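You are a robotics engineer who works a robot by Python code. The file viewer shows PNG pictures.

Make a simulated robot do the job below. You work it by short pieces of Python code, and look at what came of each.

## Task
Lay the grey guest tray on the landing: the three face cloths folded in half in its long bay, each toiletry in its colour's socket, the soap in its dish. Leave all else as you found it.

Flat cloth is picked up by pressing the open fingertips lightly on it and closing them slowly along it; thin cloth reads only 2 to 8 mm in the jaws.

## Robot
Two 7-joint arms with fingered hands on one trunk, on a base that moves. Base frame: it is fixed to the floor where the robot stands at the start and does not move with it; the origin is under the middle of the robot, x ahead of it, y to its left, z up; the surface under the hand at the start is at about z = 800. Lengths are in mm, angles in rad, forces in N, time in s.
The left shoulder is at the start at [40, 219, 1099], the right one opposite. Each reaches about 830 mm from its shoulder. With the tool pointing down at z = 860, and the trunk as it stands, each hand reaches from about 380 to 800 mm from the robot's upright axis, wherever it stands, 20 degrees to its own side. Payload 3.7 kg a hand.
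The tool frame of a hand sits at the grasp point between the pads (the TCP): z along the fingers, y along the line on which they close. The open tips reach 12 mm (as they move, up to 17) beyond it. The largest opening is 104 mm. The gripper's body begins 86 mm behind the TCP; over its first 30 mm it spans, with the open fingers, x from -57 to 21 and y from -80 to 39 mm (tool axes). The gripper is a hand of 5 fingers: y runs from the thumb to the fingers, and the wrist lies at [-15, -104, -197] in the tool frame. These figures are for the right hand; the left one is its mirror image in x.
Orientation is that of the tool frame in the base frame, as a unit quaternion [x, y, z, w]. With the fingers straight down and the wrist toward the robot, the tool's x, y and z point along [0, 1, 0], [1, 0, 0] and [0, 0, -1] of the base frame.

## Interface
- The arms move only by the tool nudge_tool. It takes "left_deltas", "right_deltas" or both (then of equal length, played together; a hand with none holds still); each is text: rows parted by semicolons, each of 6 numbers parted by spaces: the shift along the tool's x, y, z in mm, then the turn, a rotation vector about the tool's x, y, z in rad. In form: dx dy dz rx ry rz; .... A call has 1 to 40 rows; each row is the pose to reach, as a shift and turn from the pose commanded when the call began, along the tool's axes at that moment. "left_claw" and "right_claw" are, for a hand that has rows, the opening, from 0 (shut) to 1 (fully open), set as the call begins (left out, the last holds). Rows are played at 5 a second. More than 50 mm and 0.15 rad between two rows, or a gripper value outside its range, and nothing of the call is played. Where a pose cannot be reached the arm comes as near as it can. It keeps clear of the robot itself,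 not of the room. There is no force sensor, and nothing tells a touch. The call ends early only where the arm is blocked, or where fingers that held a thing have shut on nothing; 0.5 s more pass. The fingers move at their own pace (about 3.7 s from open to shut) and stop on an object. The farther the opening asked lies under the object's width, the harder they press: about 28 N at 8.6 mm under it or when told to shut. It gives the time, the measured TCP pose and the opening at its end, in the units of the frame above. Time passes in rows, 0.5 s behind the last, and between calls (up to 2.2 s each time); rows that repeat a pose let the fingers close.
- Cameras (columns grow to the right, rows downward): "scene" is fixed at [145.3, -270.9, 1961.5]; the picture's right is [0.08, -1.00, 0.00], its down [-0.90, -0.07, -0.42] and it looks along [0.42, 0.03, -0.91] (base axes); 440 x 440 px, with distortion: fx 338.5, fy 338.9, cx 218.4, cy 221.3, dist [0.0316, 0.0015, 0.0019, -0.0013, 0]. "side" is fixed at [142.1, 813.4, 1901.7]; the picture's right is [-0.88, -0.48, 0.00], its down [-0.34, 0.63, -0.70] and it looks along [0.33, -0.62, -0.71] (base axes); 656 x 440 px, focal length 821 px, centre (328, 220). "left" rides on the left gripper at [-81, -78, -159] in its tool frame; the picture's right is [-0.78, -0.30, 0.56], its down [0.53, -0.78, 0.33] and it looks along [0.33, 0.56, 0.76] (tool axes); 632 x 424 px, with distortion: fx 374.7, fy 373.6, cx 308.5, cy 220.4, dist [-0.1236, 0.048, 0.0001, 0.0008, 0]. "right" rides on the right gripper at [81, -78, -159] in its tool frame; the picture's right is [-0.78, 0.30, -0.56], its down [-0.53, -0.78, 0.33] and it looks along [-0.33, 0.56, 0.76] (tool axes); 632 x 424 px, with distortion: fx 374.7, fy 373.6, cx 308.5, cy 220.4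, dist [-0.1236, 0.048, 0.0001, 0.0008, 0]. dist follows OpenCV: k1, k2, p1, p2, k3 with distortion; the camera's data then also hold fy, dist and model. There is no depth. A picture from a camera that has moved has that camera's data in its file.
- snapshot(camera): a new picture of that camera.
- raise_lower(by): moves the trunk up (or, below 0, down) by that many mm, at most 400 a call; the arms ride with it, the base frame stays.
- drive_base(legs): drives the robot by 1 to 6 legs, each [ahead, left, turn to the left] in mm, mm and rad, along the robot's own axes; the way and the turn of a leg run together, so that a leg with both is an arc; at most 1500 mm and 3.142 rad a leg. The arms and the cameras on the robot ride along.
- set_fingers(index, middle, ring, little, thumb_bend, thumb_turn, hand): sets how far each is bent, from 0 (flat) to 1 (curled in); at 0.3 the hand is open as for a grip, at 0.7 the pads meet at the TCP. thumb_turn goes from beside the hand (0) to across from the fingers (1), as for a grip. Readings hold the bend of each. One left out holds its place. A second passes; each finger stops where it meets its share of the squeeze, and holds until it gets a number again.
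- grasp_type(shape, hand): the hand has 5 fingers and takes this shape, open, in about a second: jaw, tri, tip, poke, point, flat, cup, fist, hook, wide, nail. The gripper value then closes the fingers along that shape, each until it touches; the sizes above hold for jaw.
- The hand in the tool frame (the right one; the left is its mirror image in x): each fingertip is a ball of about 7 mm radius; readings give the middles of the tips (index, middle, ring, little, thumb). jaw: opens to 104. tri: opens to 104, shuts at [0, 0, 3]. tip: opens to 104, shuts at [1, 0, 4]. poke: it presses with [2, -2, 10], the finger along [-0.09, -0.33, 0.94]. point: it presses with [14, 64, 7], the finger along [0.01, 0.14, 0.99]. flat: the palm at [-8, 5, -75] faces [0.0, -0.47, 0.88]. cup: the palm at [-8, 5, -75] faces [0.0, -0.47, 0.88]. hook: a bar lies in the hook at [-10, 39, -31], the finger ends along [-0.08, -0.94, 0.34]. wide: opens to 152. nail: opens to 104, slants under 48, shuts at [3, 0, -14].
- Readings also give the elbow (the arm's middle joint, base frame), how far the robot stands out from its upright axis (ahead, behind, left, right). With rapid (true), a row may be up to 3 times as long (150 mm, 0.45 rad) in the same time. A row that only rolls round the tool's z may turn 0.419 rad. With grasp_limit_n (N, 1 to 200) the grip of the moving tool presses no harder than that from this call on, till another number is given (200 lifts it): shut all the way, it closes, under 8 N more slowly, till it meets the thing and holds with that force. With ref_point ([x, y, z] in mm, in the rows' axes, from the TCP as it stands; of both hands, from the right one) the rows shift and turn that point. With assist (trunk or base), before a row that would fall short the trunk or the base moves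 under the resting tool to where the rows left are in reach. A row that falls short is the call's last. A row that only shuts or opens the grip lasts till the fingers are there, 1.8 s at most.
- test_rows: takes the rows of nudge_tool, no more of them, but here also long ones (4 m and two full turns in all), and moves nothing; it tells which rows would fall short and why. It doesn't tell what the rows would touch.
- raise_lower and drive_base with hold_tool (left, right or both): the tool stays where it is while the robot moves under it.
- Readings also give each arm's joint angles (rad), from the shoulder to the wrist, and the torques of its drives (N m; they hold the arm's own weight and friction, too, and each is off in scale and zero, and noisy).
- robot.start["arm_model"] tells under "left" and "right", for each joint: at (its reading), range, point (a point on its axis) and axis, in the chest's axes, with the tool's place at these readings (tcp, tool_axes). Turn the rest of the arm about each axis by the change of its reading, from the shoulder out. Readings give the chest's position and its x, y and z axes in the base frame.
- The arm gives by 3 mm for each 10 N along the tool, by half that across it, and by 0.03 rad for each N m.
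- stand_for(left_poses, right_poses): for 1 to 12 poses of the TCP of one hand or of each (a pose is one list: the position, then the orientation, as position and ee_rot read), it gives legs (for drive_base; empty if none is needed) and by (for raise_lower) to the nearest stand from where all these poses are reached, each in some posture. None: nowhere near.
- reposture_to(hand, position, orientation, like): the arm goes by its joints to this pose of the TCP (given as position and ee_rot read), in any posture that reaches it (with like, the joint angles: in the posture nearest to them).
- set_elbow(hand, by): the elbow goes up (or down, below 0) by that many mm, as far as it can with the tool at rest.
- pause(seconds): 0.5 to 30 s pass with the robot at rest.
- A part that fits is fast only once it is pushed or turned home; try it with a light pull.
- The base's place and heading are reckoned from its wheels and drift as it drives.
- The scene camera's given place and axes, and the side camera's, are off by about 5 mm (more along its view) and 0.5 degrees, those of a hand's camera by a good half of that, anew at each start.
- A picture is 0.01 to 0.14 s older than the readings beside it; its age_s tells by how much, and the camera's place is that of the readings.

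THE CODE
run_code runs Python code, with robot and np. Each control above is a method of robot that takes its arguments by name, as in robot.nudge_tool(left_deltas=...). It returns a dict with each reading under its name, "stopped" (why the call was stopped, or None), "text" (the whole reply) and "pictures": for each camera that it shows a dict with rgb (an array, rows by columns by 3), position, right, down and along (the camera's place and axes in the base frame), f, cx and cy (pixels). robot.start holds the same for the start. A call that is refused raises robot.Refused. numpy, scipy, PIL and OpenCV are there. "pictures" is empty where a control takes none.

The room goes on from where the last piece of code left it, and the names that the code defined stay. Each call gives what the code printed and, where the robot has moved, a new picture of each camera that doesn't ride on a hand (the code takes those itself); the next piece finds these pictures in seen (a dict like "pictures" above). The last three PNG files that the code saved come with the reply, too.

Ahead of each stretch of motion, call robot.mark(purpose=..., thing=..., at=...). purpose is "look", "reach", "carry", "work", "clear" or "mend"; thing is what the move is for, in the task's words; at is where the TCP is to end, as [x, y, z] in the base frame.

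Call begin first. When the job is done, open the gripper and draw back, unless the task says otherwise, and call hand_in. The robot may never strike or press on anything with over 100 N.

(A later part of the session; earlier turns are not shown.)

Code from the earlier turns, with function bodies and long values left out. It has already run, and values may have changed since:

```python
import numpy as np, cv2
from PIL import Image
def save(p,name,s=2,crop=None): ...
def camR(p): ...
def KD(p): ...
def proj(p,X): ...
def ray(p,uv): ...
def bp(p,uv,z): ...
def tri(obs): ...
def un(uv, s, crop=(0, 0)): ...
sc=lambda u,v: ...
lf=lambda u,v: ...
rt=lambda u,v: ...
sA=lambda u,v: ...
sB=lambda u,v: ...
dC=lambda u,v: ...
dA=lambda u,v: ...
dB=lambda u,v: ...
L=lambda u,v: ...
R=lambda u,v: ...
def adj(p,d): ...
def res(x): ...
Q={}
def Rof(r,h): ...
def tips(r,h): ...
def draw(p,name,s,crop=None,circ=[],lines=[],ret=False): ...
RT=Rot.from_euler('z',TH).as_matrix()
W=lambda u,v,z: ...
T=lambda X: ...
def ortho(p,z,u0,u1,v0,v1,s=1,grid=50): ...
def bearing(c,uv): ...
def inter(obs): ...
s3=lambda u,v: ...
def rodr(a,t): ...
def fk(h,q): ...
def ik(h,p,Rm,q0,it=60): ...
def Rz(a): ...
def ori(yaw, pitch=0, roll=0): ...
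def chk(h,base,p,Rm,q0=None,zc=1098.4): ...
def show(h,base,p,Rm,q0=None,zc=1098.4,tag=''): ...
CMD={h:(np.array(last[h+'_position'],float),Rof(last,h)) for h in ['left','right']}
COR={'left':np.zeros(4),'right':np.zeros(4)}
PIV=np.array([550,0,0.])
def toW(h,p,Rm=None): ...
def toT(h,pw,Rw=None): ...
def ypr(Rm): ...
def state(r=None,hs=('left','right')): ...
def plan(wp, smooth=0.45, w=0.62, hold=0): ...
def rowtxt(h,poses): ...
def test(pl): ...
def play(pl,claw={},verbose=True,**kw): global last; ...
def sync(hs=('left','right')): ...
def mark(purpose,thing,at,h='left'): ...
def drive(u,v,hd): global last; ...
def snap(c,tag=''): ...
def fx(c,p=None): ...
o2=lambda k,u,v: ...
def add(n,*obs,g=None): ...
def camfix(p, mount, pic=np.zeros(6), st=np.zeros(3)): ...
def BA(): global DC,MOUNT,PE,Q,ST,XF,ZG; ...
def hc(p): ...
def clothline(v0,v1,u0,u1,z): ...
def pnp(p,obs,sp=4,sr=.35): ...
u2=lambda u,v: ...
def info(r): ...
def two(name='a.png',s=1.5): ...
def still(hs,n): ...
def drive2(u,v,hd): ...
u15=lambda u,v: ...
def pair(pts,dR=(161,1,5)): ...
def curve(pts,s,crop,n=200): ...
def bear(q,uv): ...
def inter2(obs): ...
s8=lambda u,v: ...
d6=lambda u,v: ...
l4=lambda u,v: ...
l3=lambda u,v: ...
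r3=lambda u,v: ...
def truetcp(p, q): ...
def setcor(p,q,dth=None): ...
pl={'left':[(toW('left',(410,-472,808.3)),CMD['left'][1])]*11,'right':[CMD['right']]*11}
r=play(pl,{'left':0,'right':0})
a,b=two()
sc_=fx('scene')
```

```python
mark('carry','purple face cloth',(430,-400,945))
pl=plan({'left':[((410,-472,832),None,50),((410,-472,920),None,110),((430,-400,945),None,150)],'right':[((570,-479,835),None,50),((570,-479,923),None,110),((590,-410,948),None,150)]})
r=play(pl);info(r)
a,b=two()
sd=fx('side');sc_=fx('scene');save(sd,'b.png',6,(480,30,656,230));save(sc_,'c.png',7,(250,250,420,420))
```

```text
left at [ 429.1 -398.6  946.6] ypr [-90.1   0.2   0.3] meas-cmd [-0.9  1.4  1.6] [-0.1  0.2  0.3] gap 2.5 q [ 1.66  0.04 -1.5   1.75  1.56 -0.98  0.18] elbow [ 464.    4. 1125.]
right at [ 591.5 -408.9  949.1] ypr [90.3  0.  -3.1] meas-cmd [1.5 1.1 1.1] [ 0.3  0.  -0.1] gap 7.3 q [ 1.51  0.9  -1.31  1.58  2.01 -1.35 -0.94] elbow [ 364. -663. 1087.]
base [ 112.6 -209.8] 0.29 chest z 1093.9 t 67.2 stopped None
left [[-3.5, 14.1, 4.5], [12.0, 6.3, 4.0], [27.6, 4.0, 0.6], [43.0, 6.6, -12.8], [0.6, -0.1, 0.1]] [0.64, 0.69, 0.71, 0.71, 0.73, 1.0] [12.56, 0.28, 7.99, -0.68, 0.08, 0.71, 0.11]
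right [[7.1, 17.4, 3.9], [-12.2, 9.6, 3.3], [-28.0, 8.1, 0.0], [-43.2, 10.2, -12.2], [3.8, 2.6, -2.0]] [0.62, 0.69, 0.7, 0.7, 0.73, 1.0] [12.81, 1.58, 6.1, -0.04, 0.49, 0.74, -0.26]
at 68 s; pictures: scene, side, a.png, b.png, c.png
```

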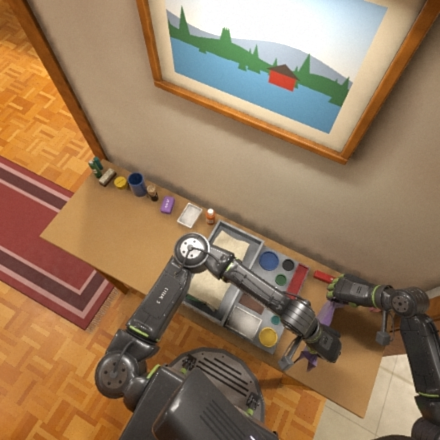

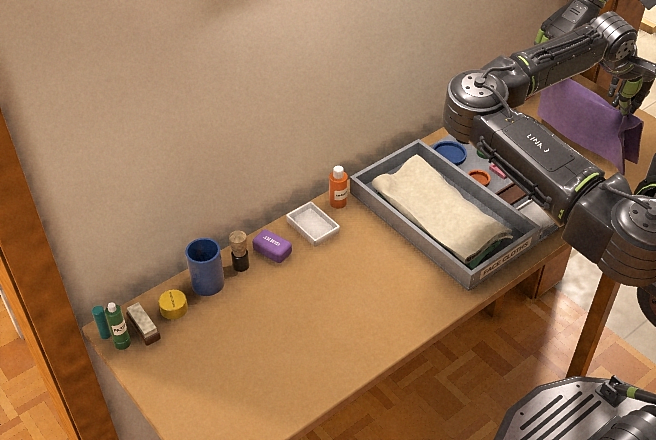

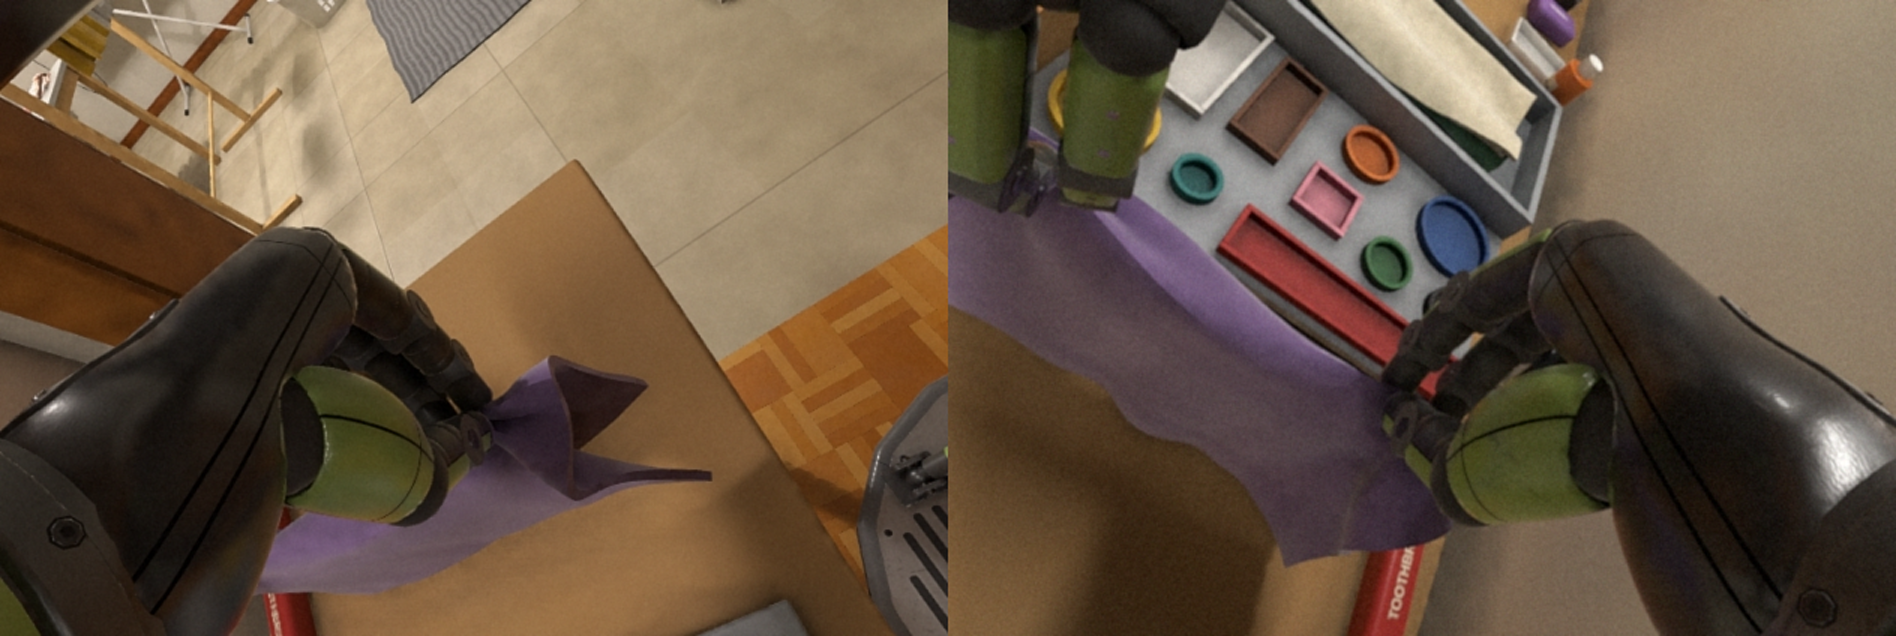

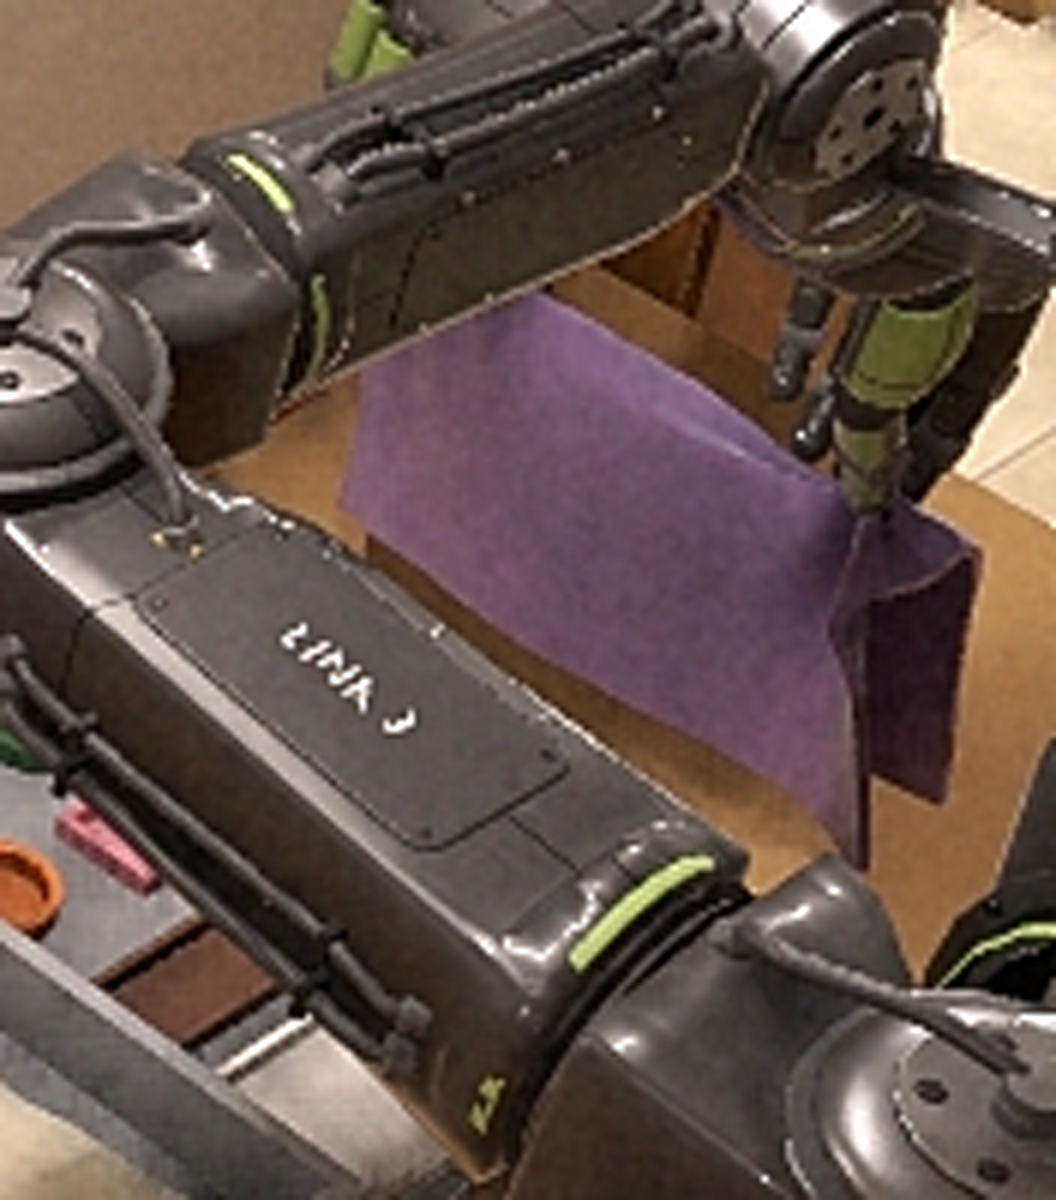

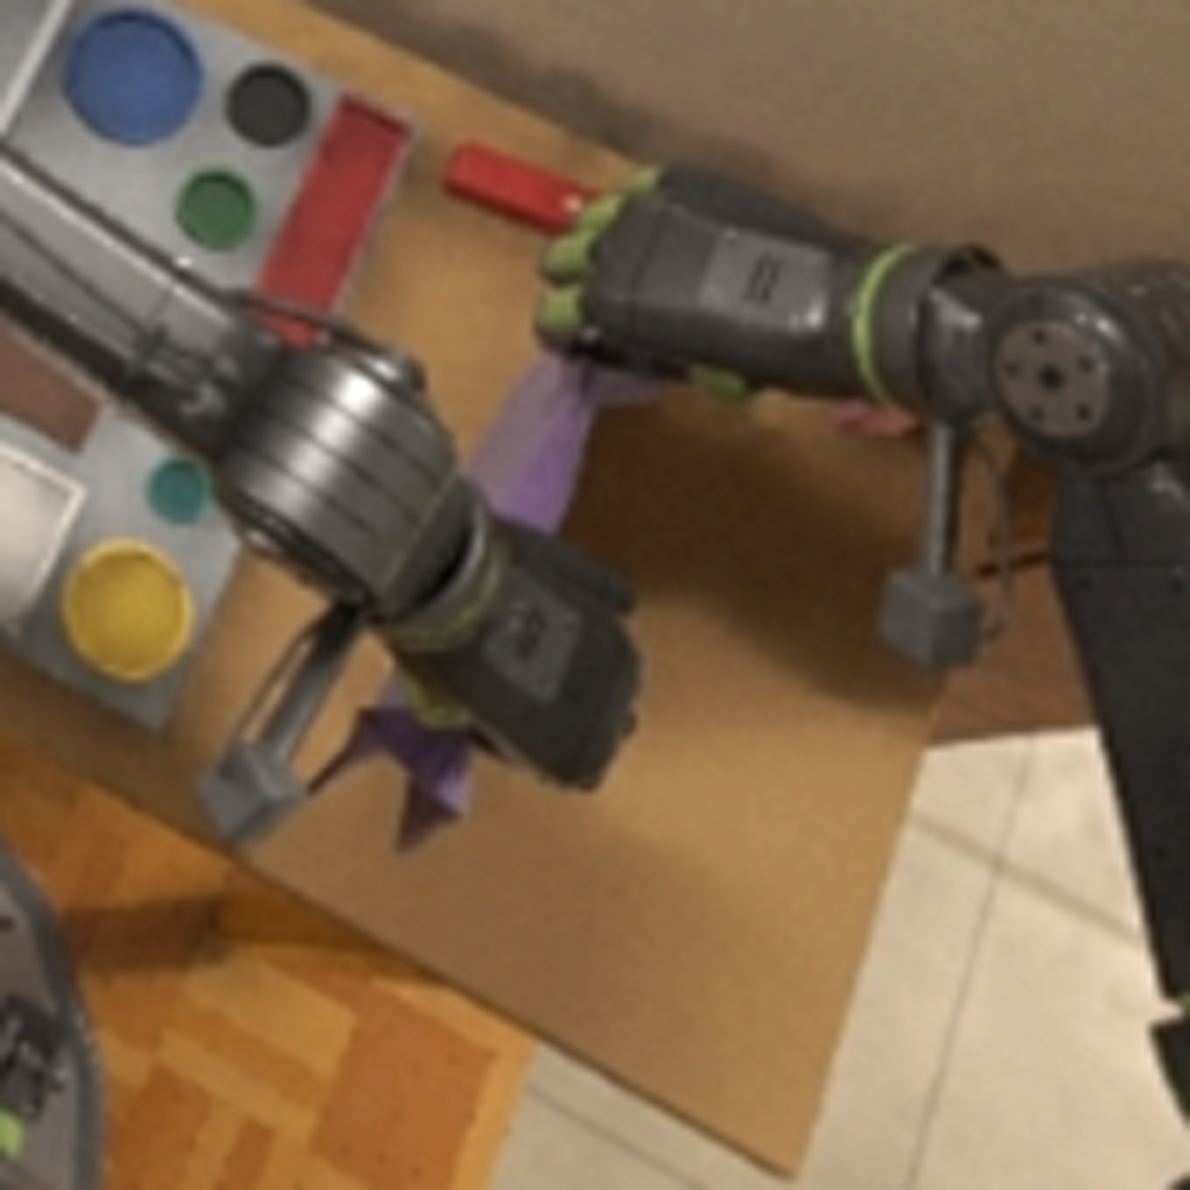

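```python
qa=camfix(a,MOUNT['left'],PE['l3'],ST[2])
for u_,v_ in [((711,476),(862,868)),((646,382),(940,803)),((555,356),(978,548)),((575,499),(830,635))]:
    X,e=tri([(qa,un(u_,1.5)),(sd,un(v_,6,(480,30)))]);print(T(X),e)
pl=plan(pair([((462,-250,935),190),((466,-150,922),160),((466,-80,897),120),((466,-20,872),80),((466,12,860),50)],dR=(160,-12,3)))
test(pl);
```

```text
[ 378.65 -374.22  836.41] [array([ 0.2, -0.2]), array([-0.1, -0. ])]
[ 386.53 -432.86  825.94] [array([-0.9,  1.5]), array([0.7, 0.2])]
[ 394.16 -414.17  936.65] [array([-1.3,  1.7]), array([0.6, 0.2])]
[ 415.01 -373.93  910.72] [array([ 2.3, -1.7]), array([-0.7, -0.5])]
21 rows: every row is in reach
left fingertips at the last pose, as now bent (base frame): [[426.0, -175.0, 854.0], [442.0, -174.0, 854.0], [458.0, -177.0, 858.0], [471.0, -184.0, 871.0], [434.0, -163.0, 858.0]]
right fingertips at the last pose, as now bent (base frame): [[580.0, -209.0, 860.0], [595.0, -224.0, 862.0], [610.0, -230.0, 866.0], [624.0, -234.0, 879.0], [578.0, -223.0, 866.0]]
at 70 s; pictures: scene, side
```

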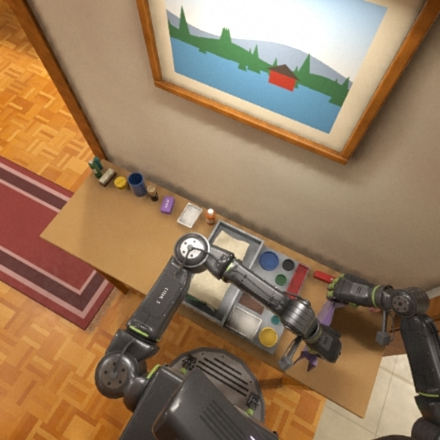

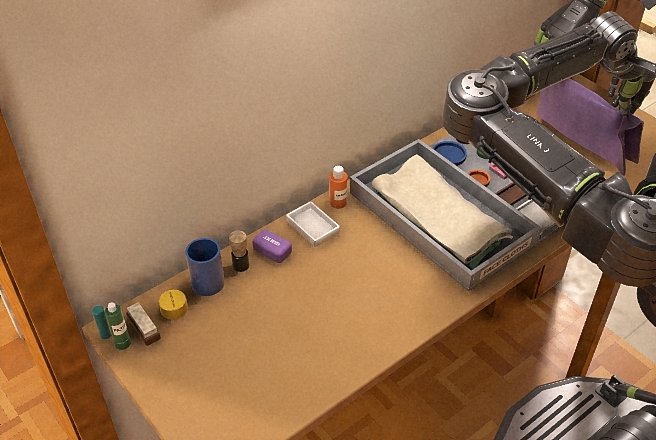

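```python
mark('carry','purple face cloth',(461,12,860))
pl=plan(pair([((458,-250,946),190),((461,-150,935),160),((461,-80,902),120),((461,-20,874),80),((461,13,860),50)],dR=(160,-12,3)))
r=play(pl);info(r)
a,b=two()
sd=fx('side');sc_=fx('scene')
save(sd,'b.png',5,(330,100,590,310));save(sc_,'c.png',7,(160,200,300,350))
```

```text
left at [460.5  15.4 860.5] ypr [-89.9   0.3   0.4] meas-cmd [-0.5  2.4  0.5] [0.1 0.3 0.4] gap 2.5 q [ 1.33  1.31 -1.43  2.09  1.97 -1.08 -0.92] elbow [ 245.  312. 1073.]
right at [620.7   2.4 863.3] ypr [90.3 -0.1 -3.6] meas-cmd [-0.3  1.4  0.3] [ 0.3 -0.1 -0.6] gap 7.3 q [ 1.46 -0.24 -1.47  0.78  1.74 -1.02 -0.69] elbow [ 452. -331. 1062.]
base [ 112.6 -209.8] 0.29 chest z 1093.1 t 74.7 stopped None
left [[-3.5, 14.1, 4.5], [12.0, 6.3, 4.0], [27.6, 4.0, 0.6], [43.0, 6.6, -12.8], [0.6, -0.1, 0.1]] [0.64, 0.69, 0.71, 0.71, 0.73, 1.0] [7.65, 2.68, 6.79, 0.47, 0.58, 0.06, 0.16]
right [[7.1, 17.4, 3.9], [-12.2, 9.6, 3.3], [-28.0, 8.1, 0.0], [-43.2, 10.2, -12.2], [3.8, 2.6, -2.0]] [0.62, 0.69, 0.7, 0.7, 0.73, 1.0] [16.11, 1.22, 4.49, 0.68, 0.27, 0.77, -0.27]
at 75 s; pictures: scene, side, a.png, b.png, c.png
```

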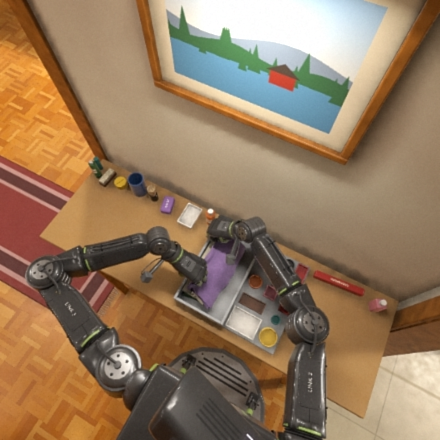

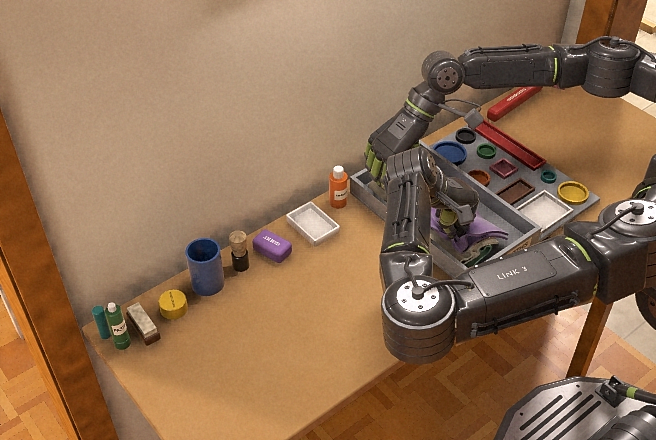

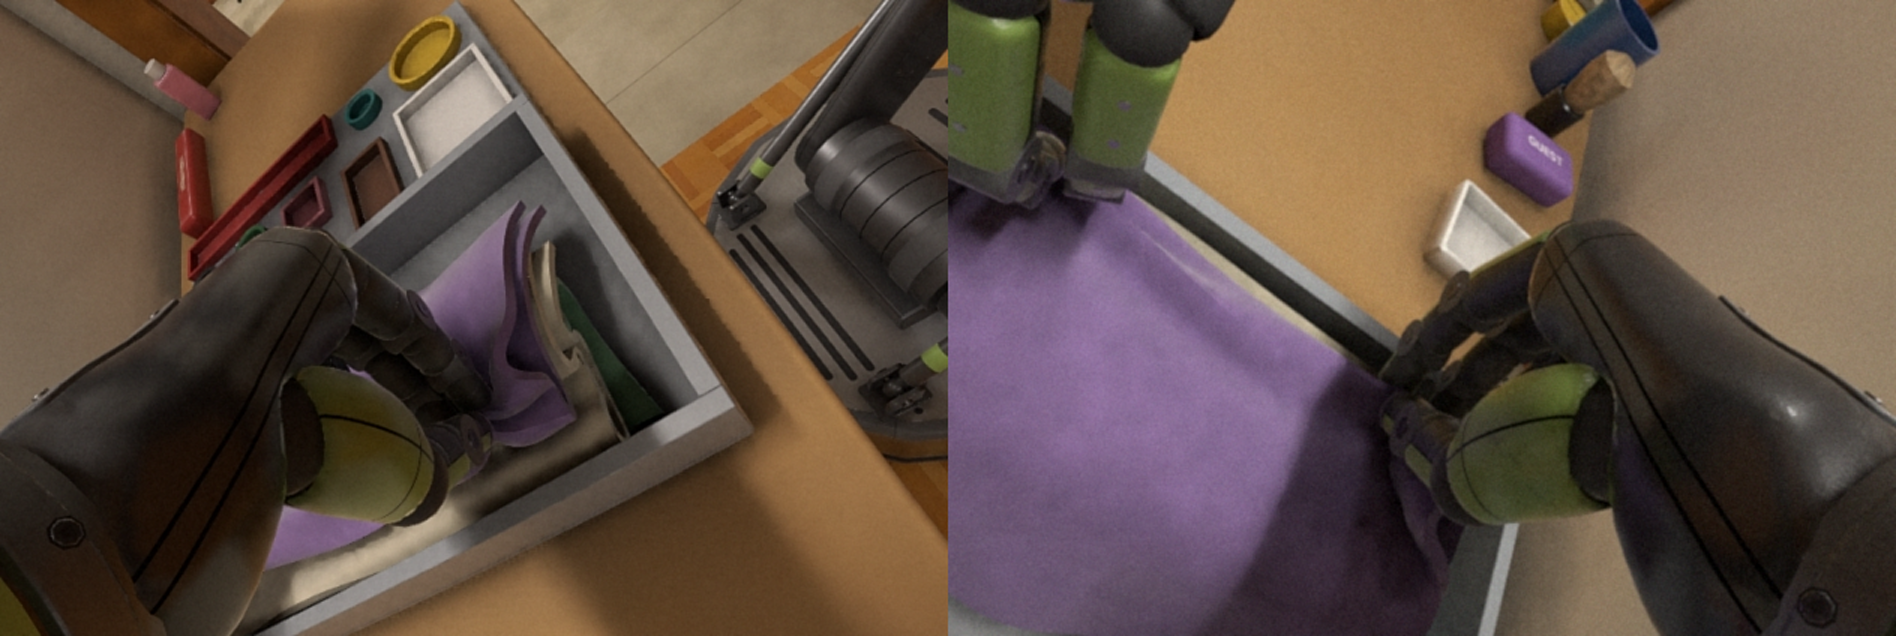

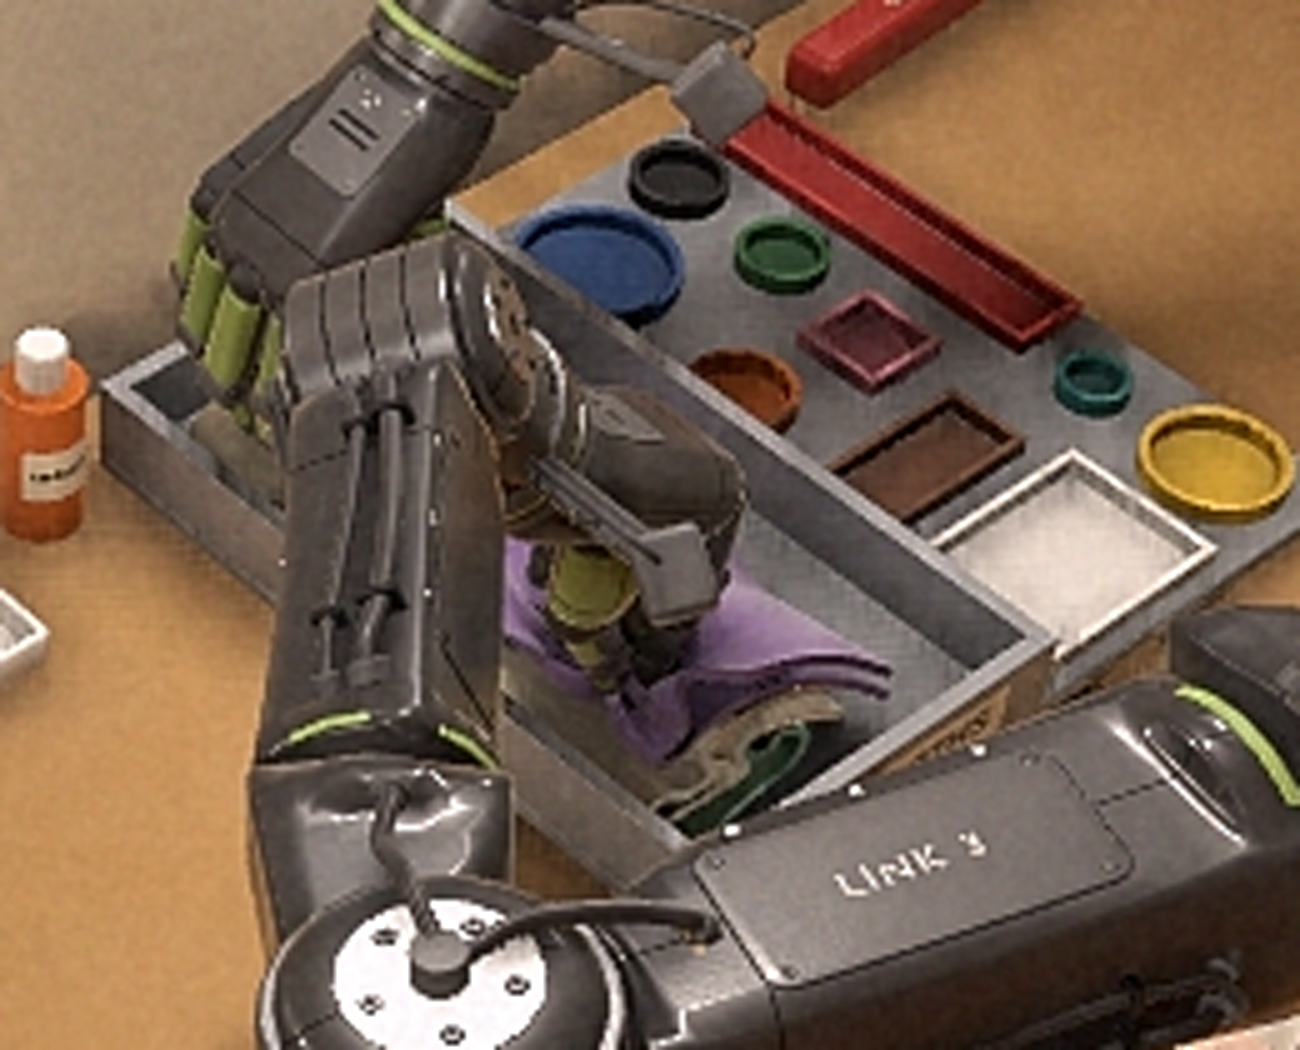

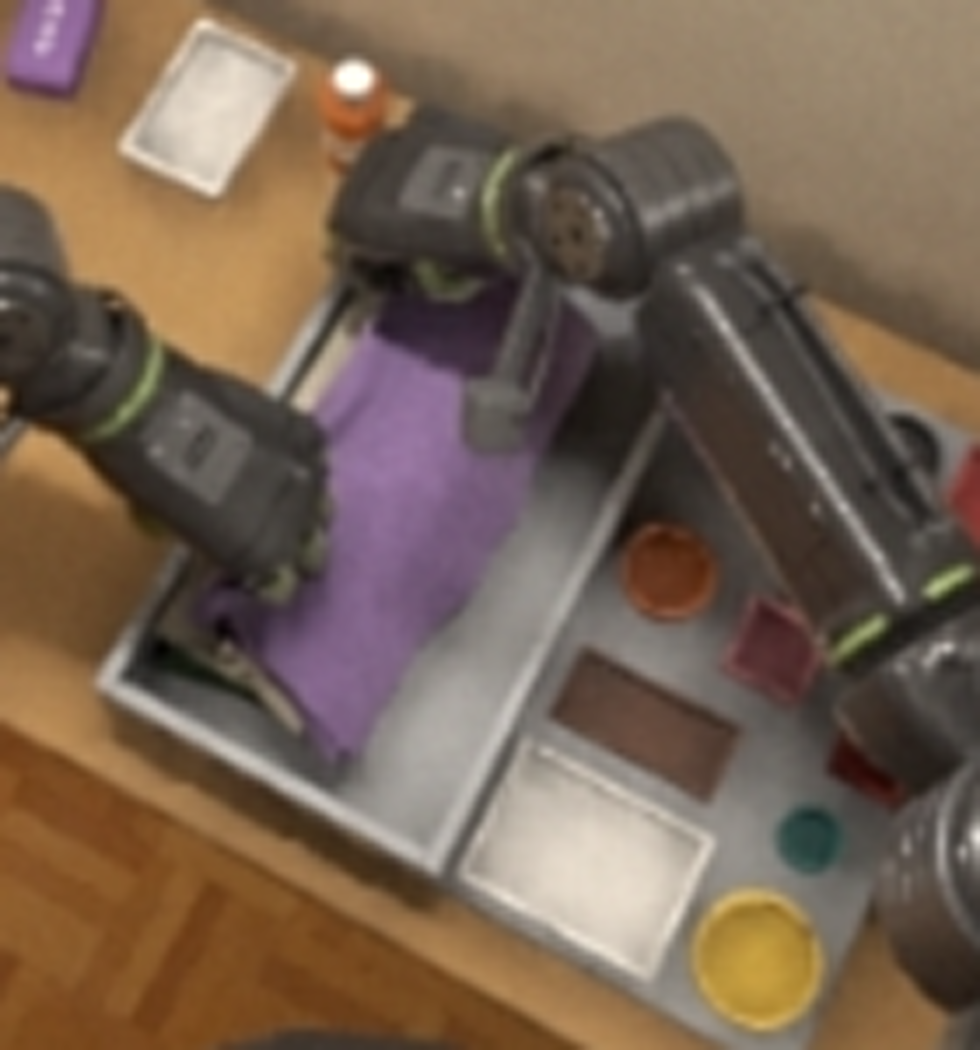

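```python
save(sd,'a.png',12,(440,205,530,280)); save(a,'b.png',5,(270,110,480,340))
ql,dl=pnp(a,[('bNL',un((722,385),1.5)),('bNR',un((522,93),1.5)),('syellow',un((423,51),1.5)),('swNR',un((473,43),1.5)),('swFR',un((393,116),1.5)),('srNR',un((325,114),1.5)),('steal',un((360,107),1.5)),('srFR',un((188,248),1.5))],sp=8,sr=.8)
Image.fromarray(np.hstack([ortho(sc_,830,360,720,-160,60,3),ortho(ql,830,360,720,-160,60,3)])).save('c.png')
```

```text
true - told (table axes) [-0.   4.7  5.9] [-0.24  0.85 -1.63] res [ 0.   0.2  0.2 -0.7 -0.5  0.2 -0.2  1.6 -0.3 -0.6  0.4 -0.7 -0.1  0.6  0.4 -0.1] sd [0.4 0.8 2.6]
at 75 s; pictures: a.png, b.png, c.png
```

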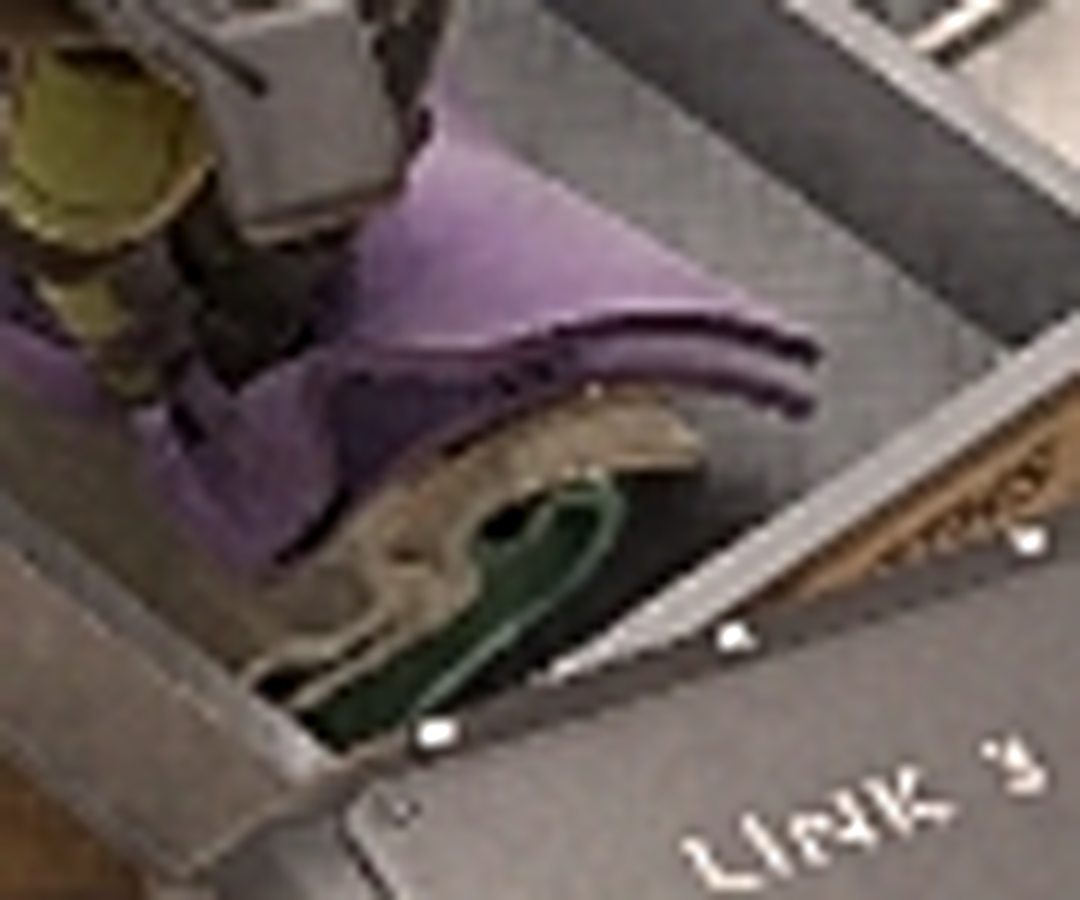

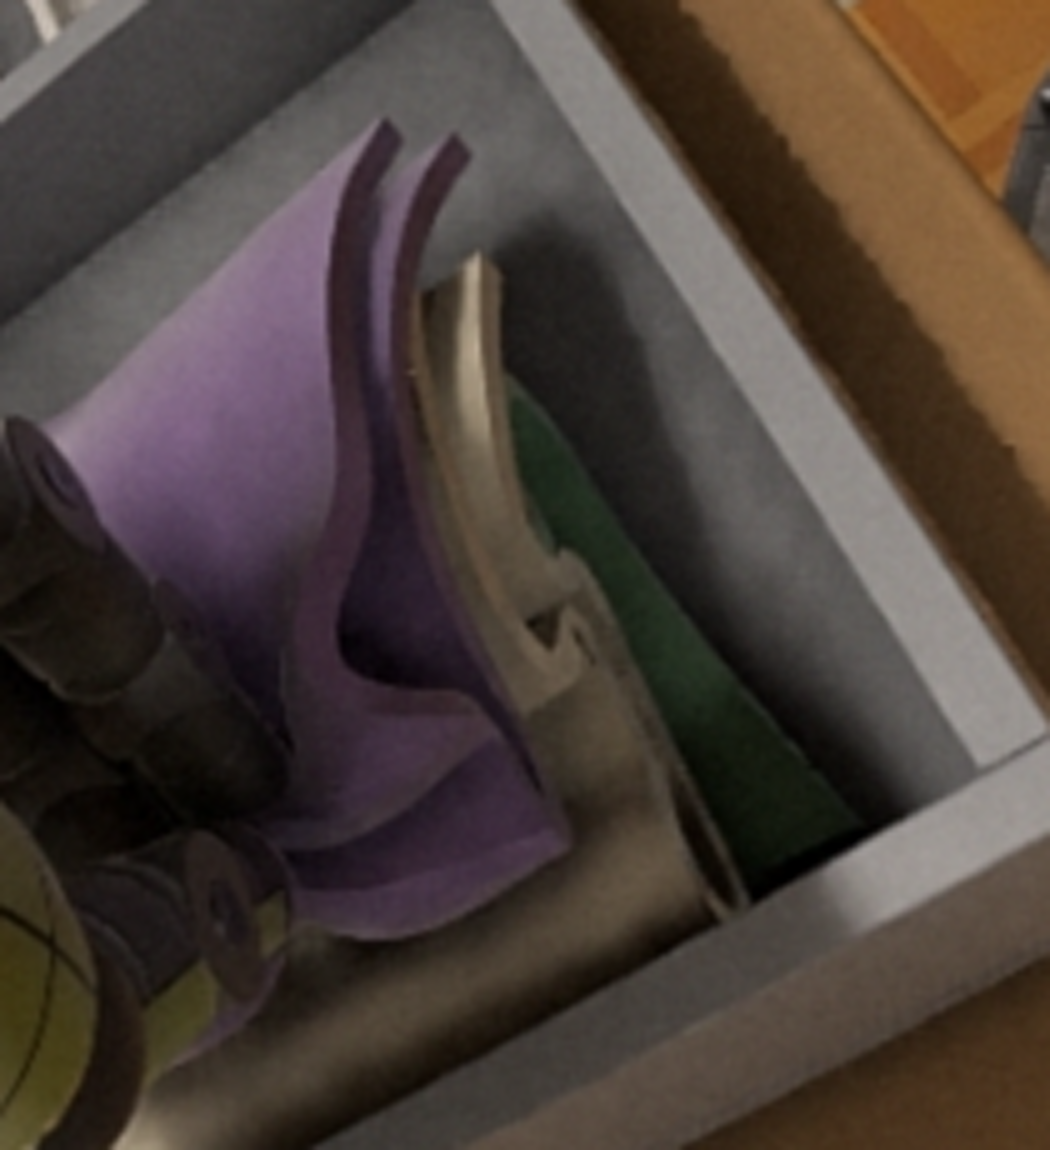

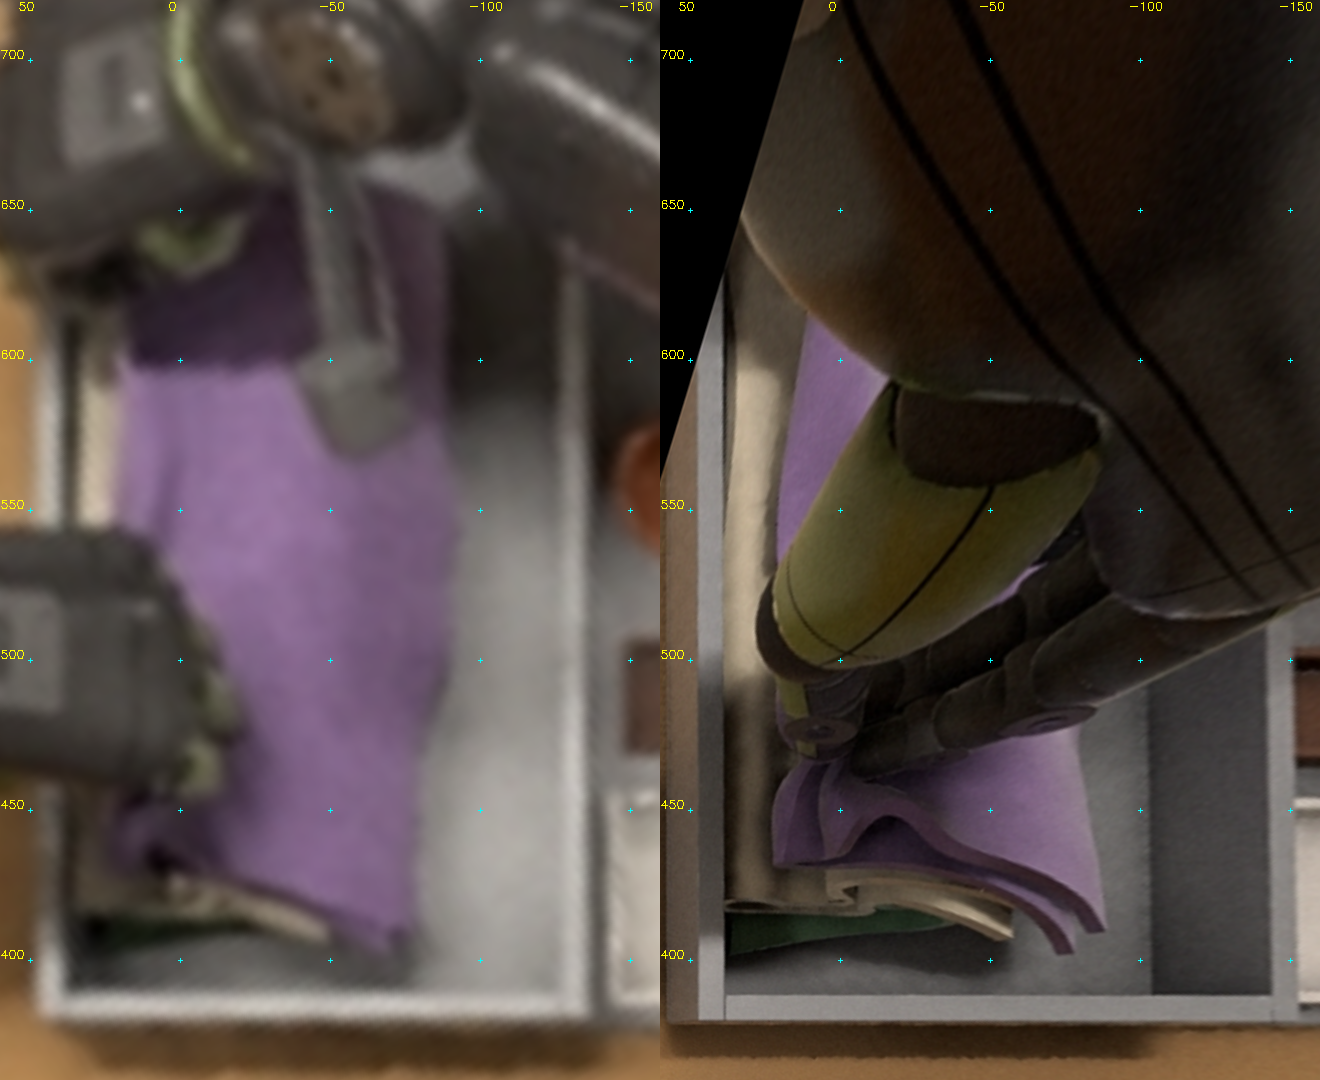

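```python
mark('mend','purple face cloth',(450,-170,985))
pl=plan(pair([((461,-40,905),80),((461,-85,965),110),((450,-190,985),150)],dR=(160,-12,3)))
r=play(pl);info(r)
a,b=two()
sd=fx('side');sc_=fx('scene')
save(sd,'b.png',5,(330,100,590,310));save(sc_,'c.png',7,(160,200,300,350))
```

```text
left at [ 448.7 -187.8  986.8] ypr [-90.    0.3   0.2] meas-cmd [-1.3  2.2  1.8] [0.  0.3 0.2] gap 2.5 q [ 1.69  0.71 -1.38  2.11  1.87 -1.1  -0.14] elbow [ 398.  203. 1126.]
right at [ 609.4 -201.8  989.6] ypr [90.5  0.2 -3.4] meas-cmd [-0.6  0.2  1.6] [ 0.5  0.2 -0.4] gap 7.3 q [ 1.64  0.39 -1.36  1.4   1.9  -1.24 -0.6 ] elbow [ 451. -528. 1118.]
base [ 112.6 -209.8] 0.29 chest z 1091.9 t 77.8 stopped None
left [[-3.5, 14.1, 4.5], [12.0, 6.3, 4.0], [27.6, 4.0, 0.6], [43.0, 6.6, -12.8], [0.6, -0.1, 0.1]] [0.64, 0.69, 0.71, 0.71, 0.73, 1.0] [10.97, 0.63, 6.81, -1.05, 0.35, 0.73, 0.08]
right [[7.1, 17.4, 3.9], [-12.2, 9.6, 3.3], [-28.0, 8.1, 0.0], [-43.2, 10.2, -12.2], [3.8, 2.6, -2.0]] [0.62, 0.69, 0.7, 0.7, 0.73, 1.0] [15.03, 1.96, 6.43, -0.65, 0.23, 0.69, -0.33]
at 79 s; pictures: scene, side, a.png, b.png, c.png
```

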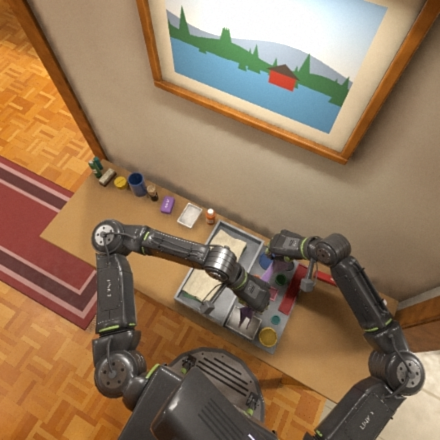

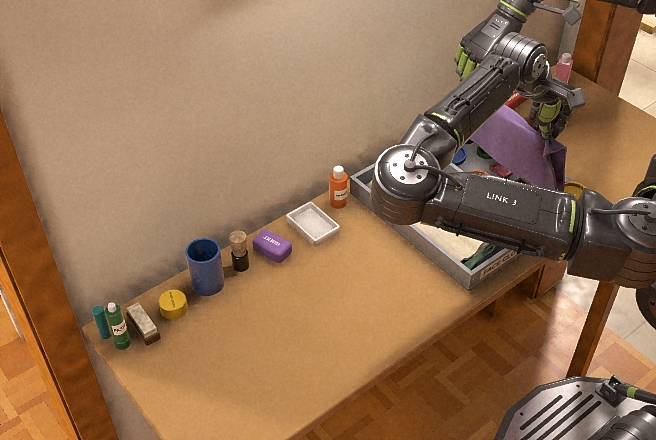

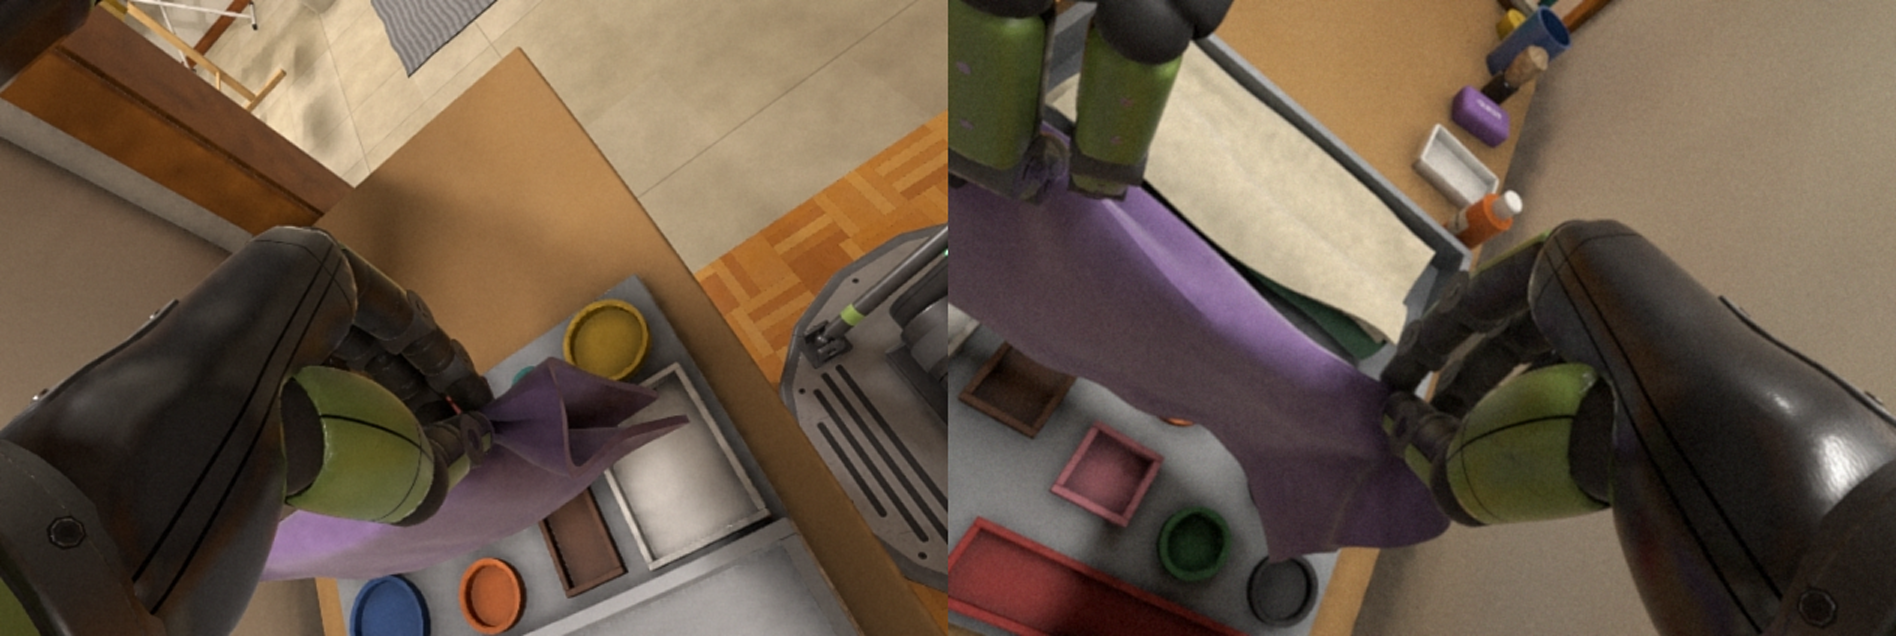

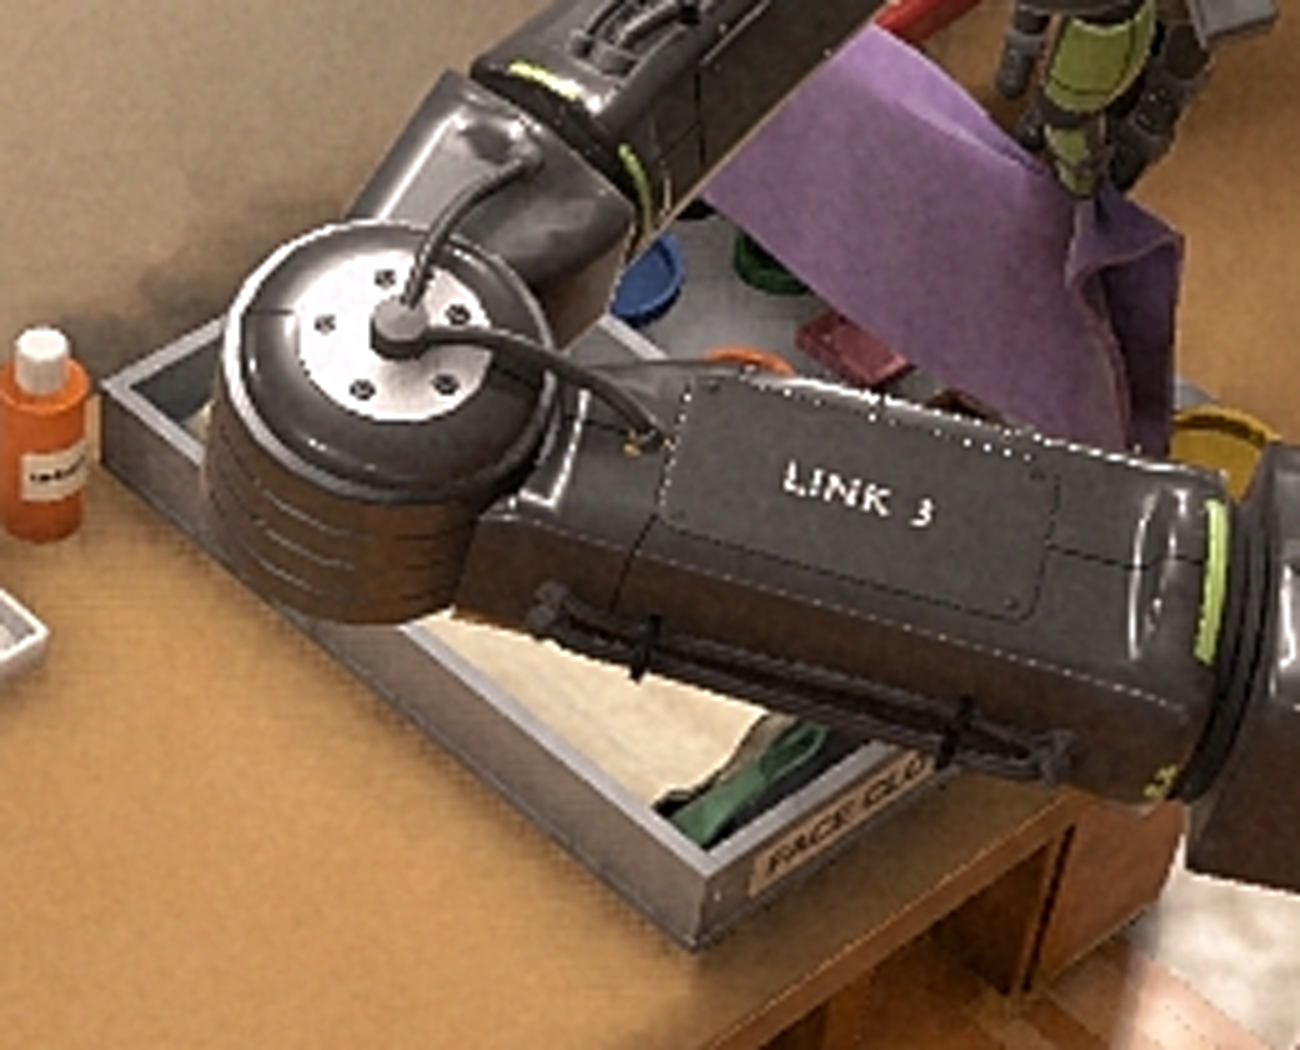

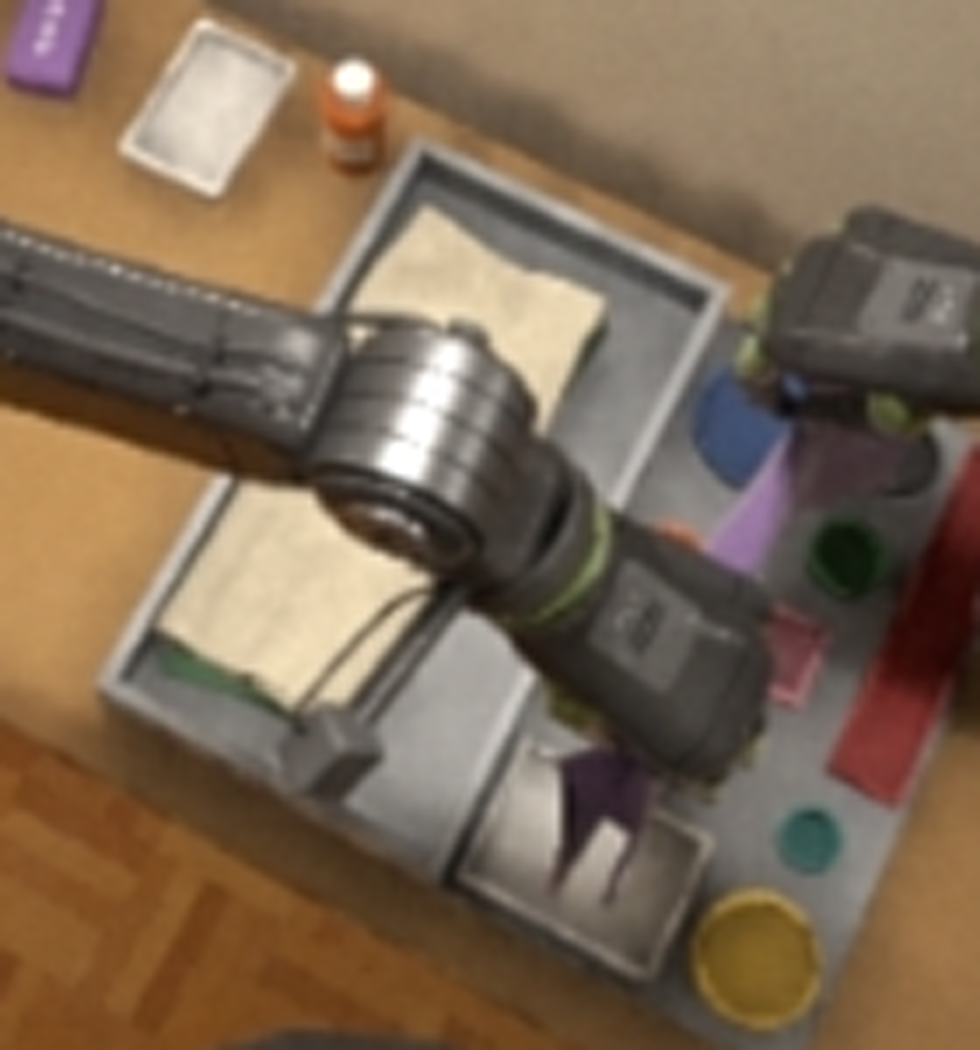

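```python
qr,dr=pnp(b,[('orangecap',u15(1515,203)),('dNL',u15(1438,123)),('sgreen',u15(1194,543)),('sblack',u15(1281,589)),('spFR',u15(1123,526)),('spNR',u15(1050,488)),('spNL',u15(1098,421)),('spFL',u15(1164,457)),('srNL',u15(976,517))],sp=8,sr=.8)
Image.fromarray(np.hstack([ortho(sc_,830,360,720,-160,60,2.5),ortho(qr,830,360,720,-160,60,2.5),ortho(sd,830,360,720,-160,60,2.5)])).save('a.png')
save(sd,'b.png',14,(445,225,520,280)); save(b,'c.png',4,(50,0,360,260))
```

```text
true - told (table axes) [-2.8 -8.8  0.1] [-0.46 -0.59 -0.86] res [-0.7 -0.2  0.4 -0.   0.1 -0.   0.3  0.5 -0.1  0.9 -0.4  0.2 -0.3 -0.8 -0.3  0.4  1.8 -1.8] sd [1.6 1.  1.8]
at 79 s; pictures: a.png, b.png, c.png
```

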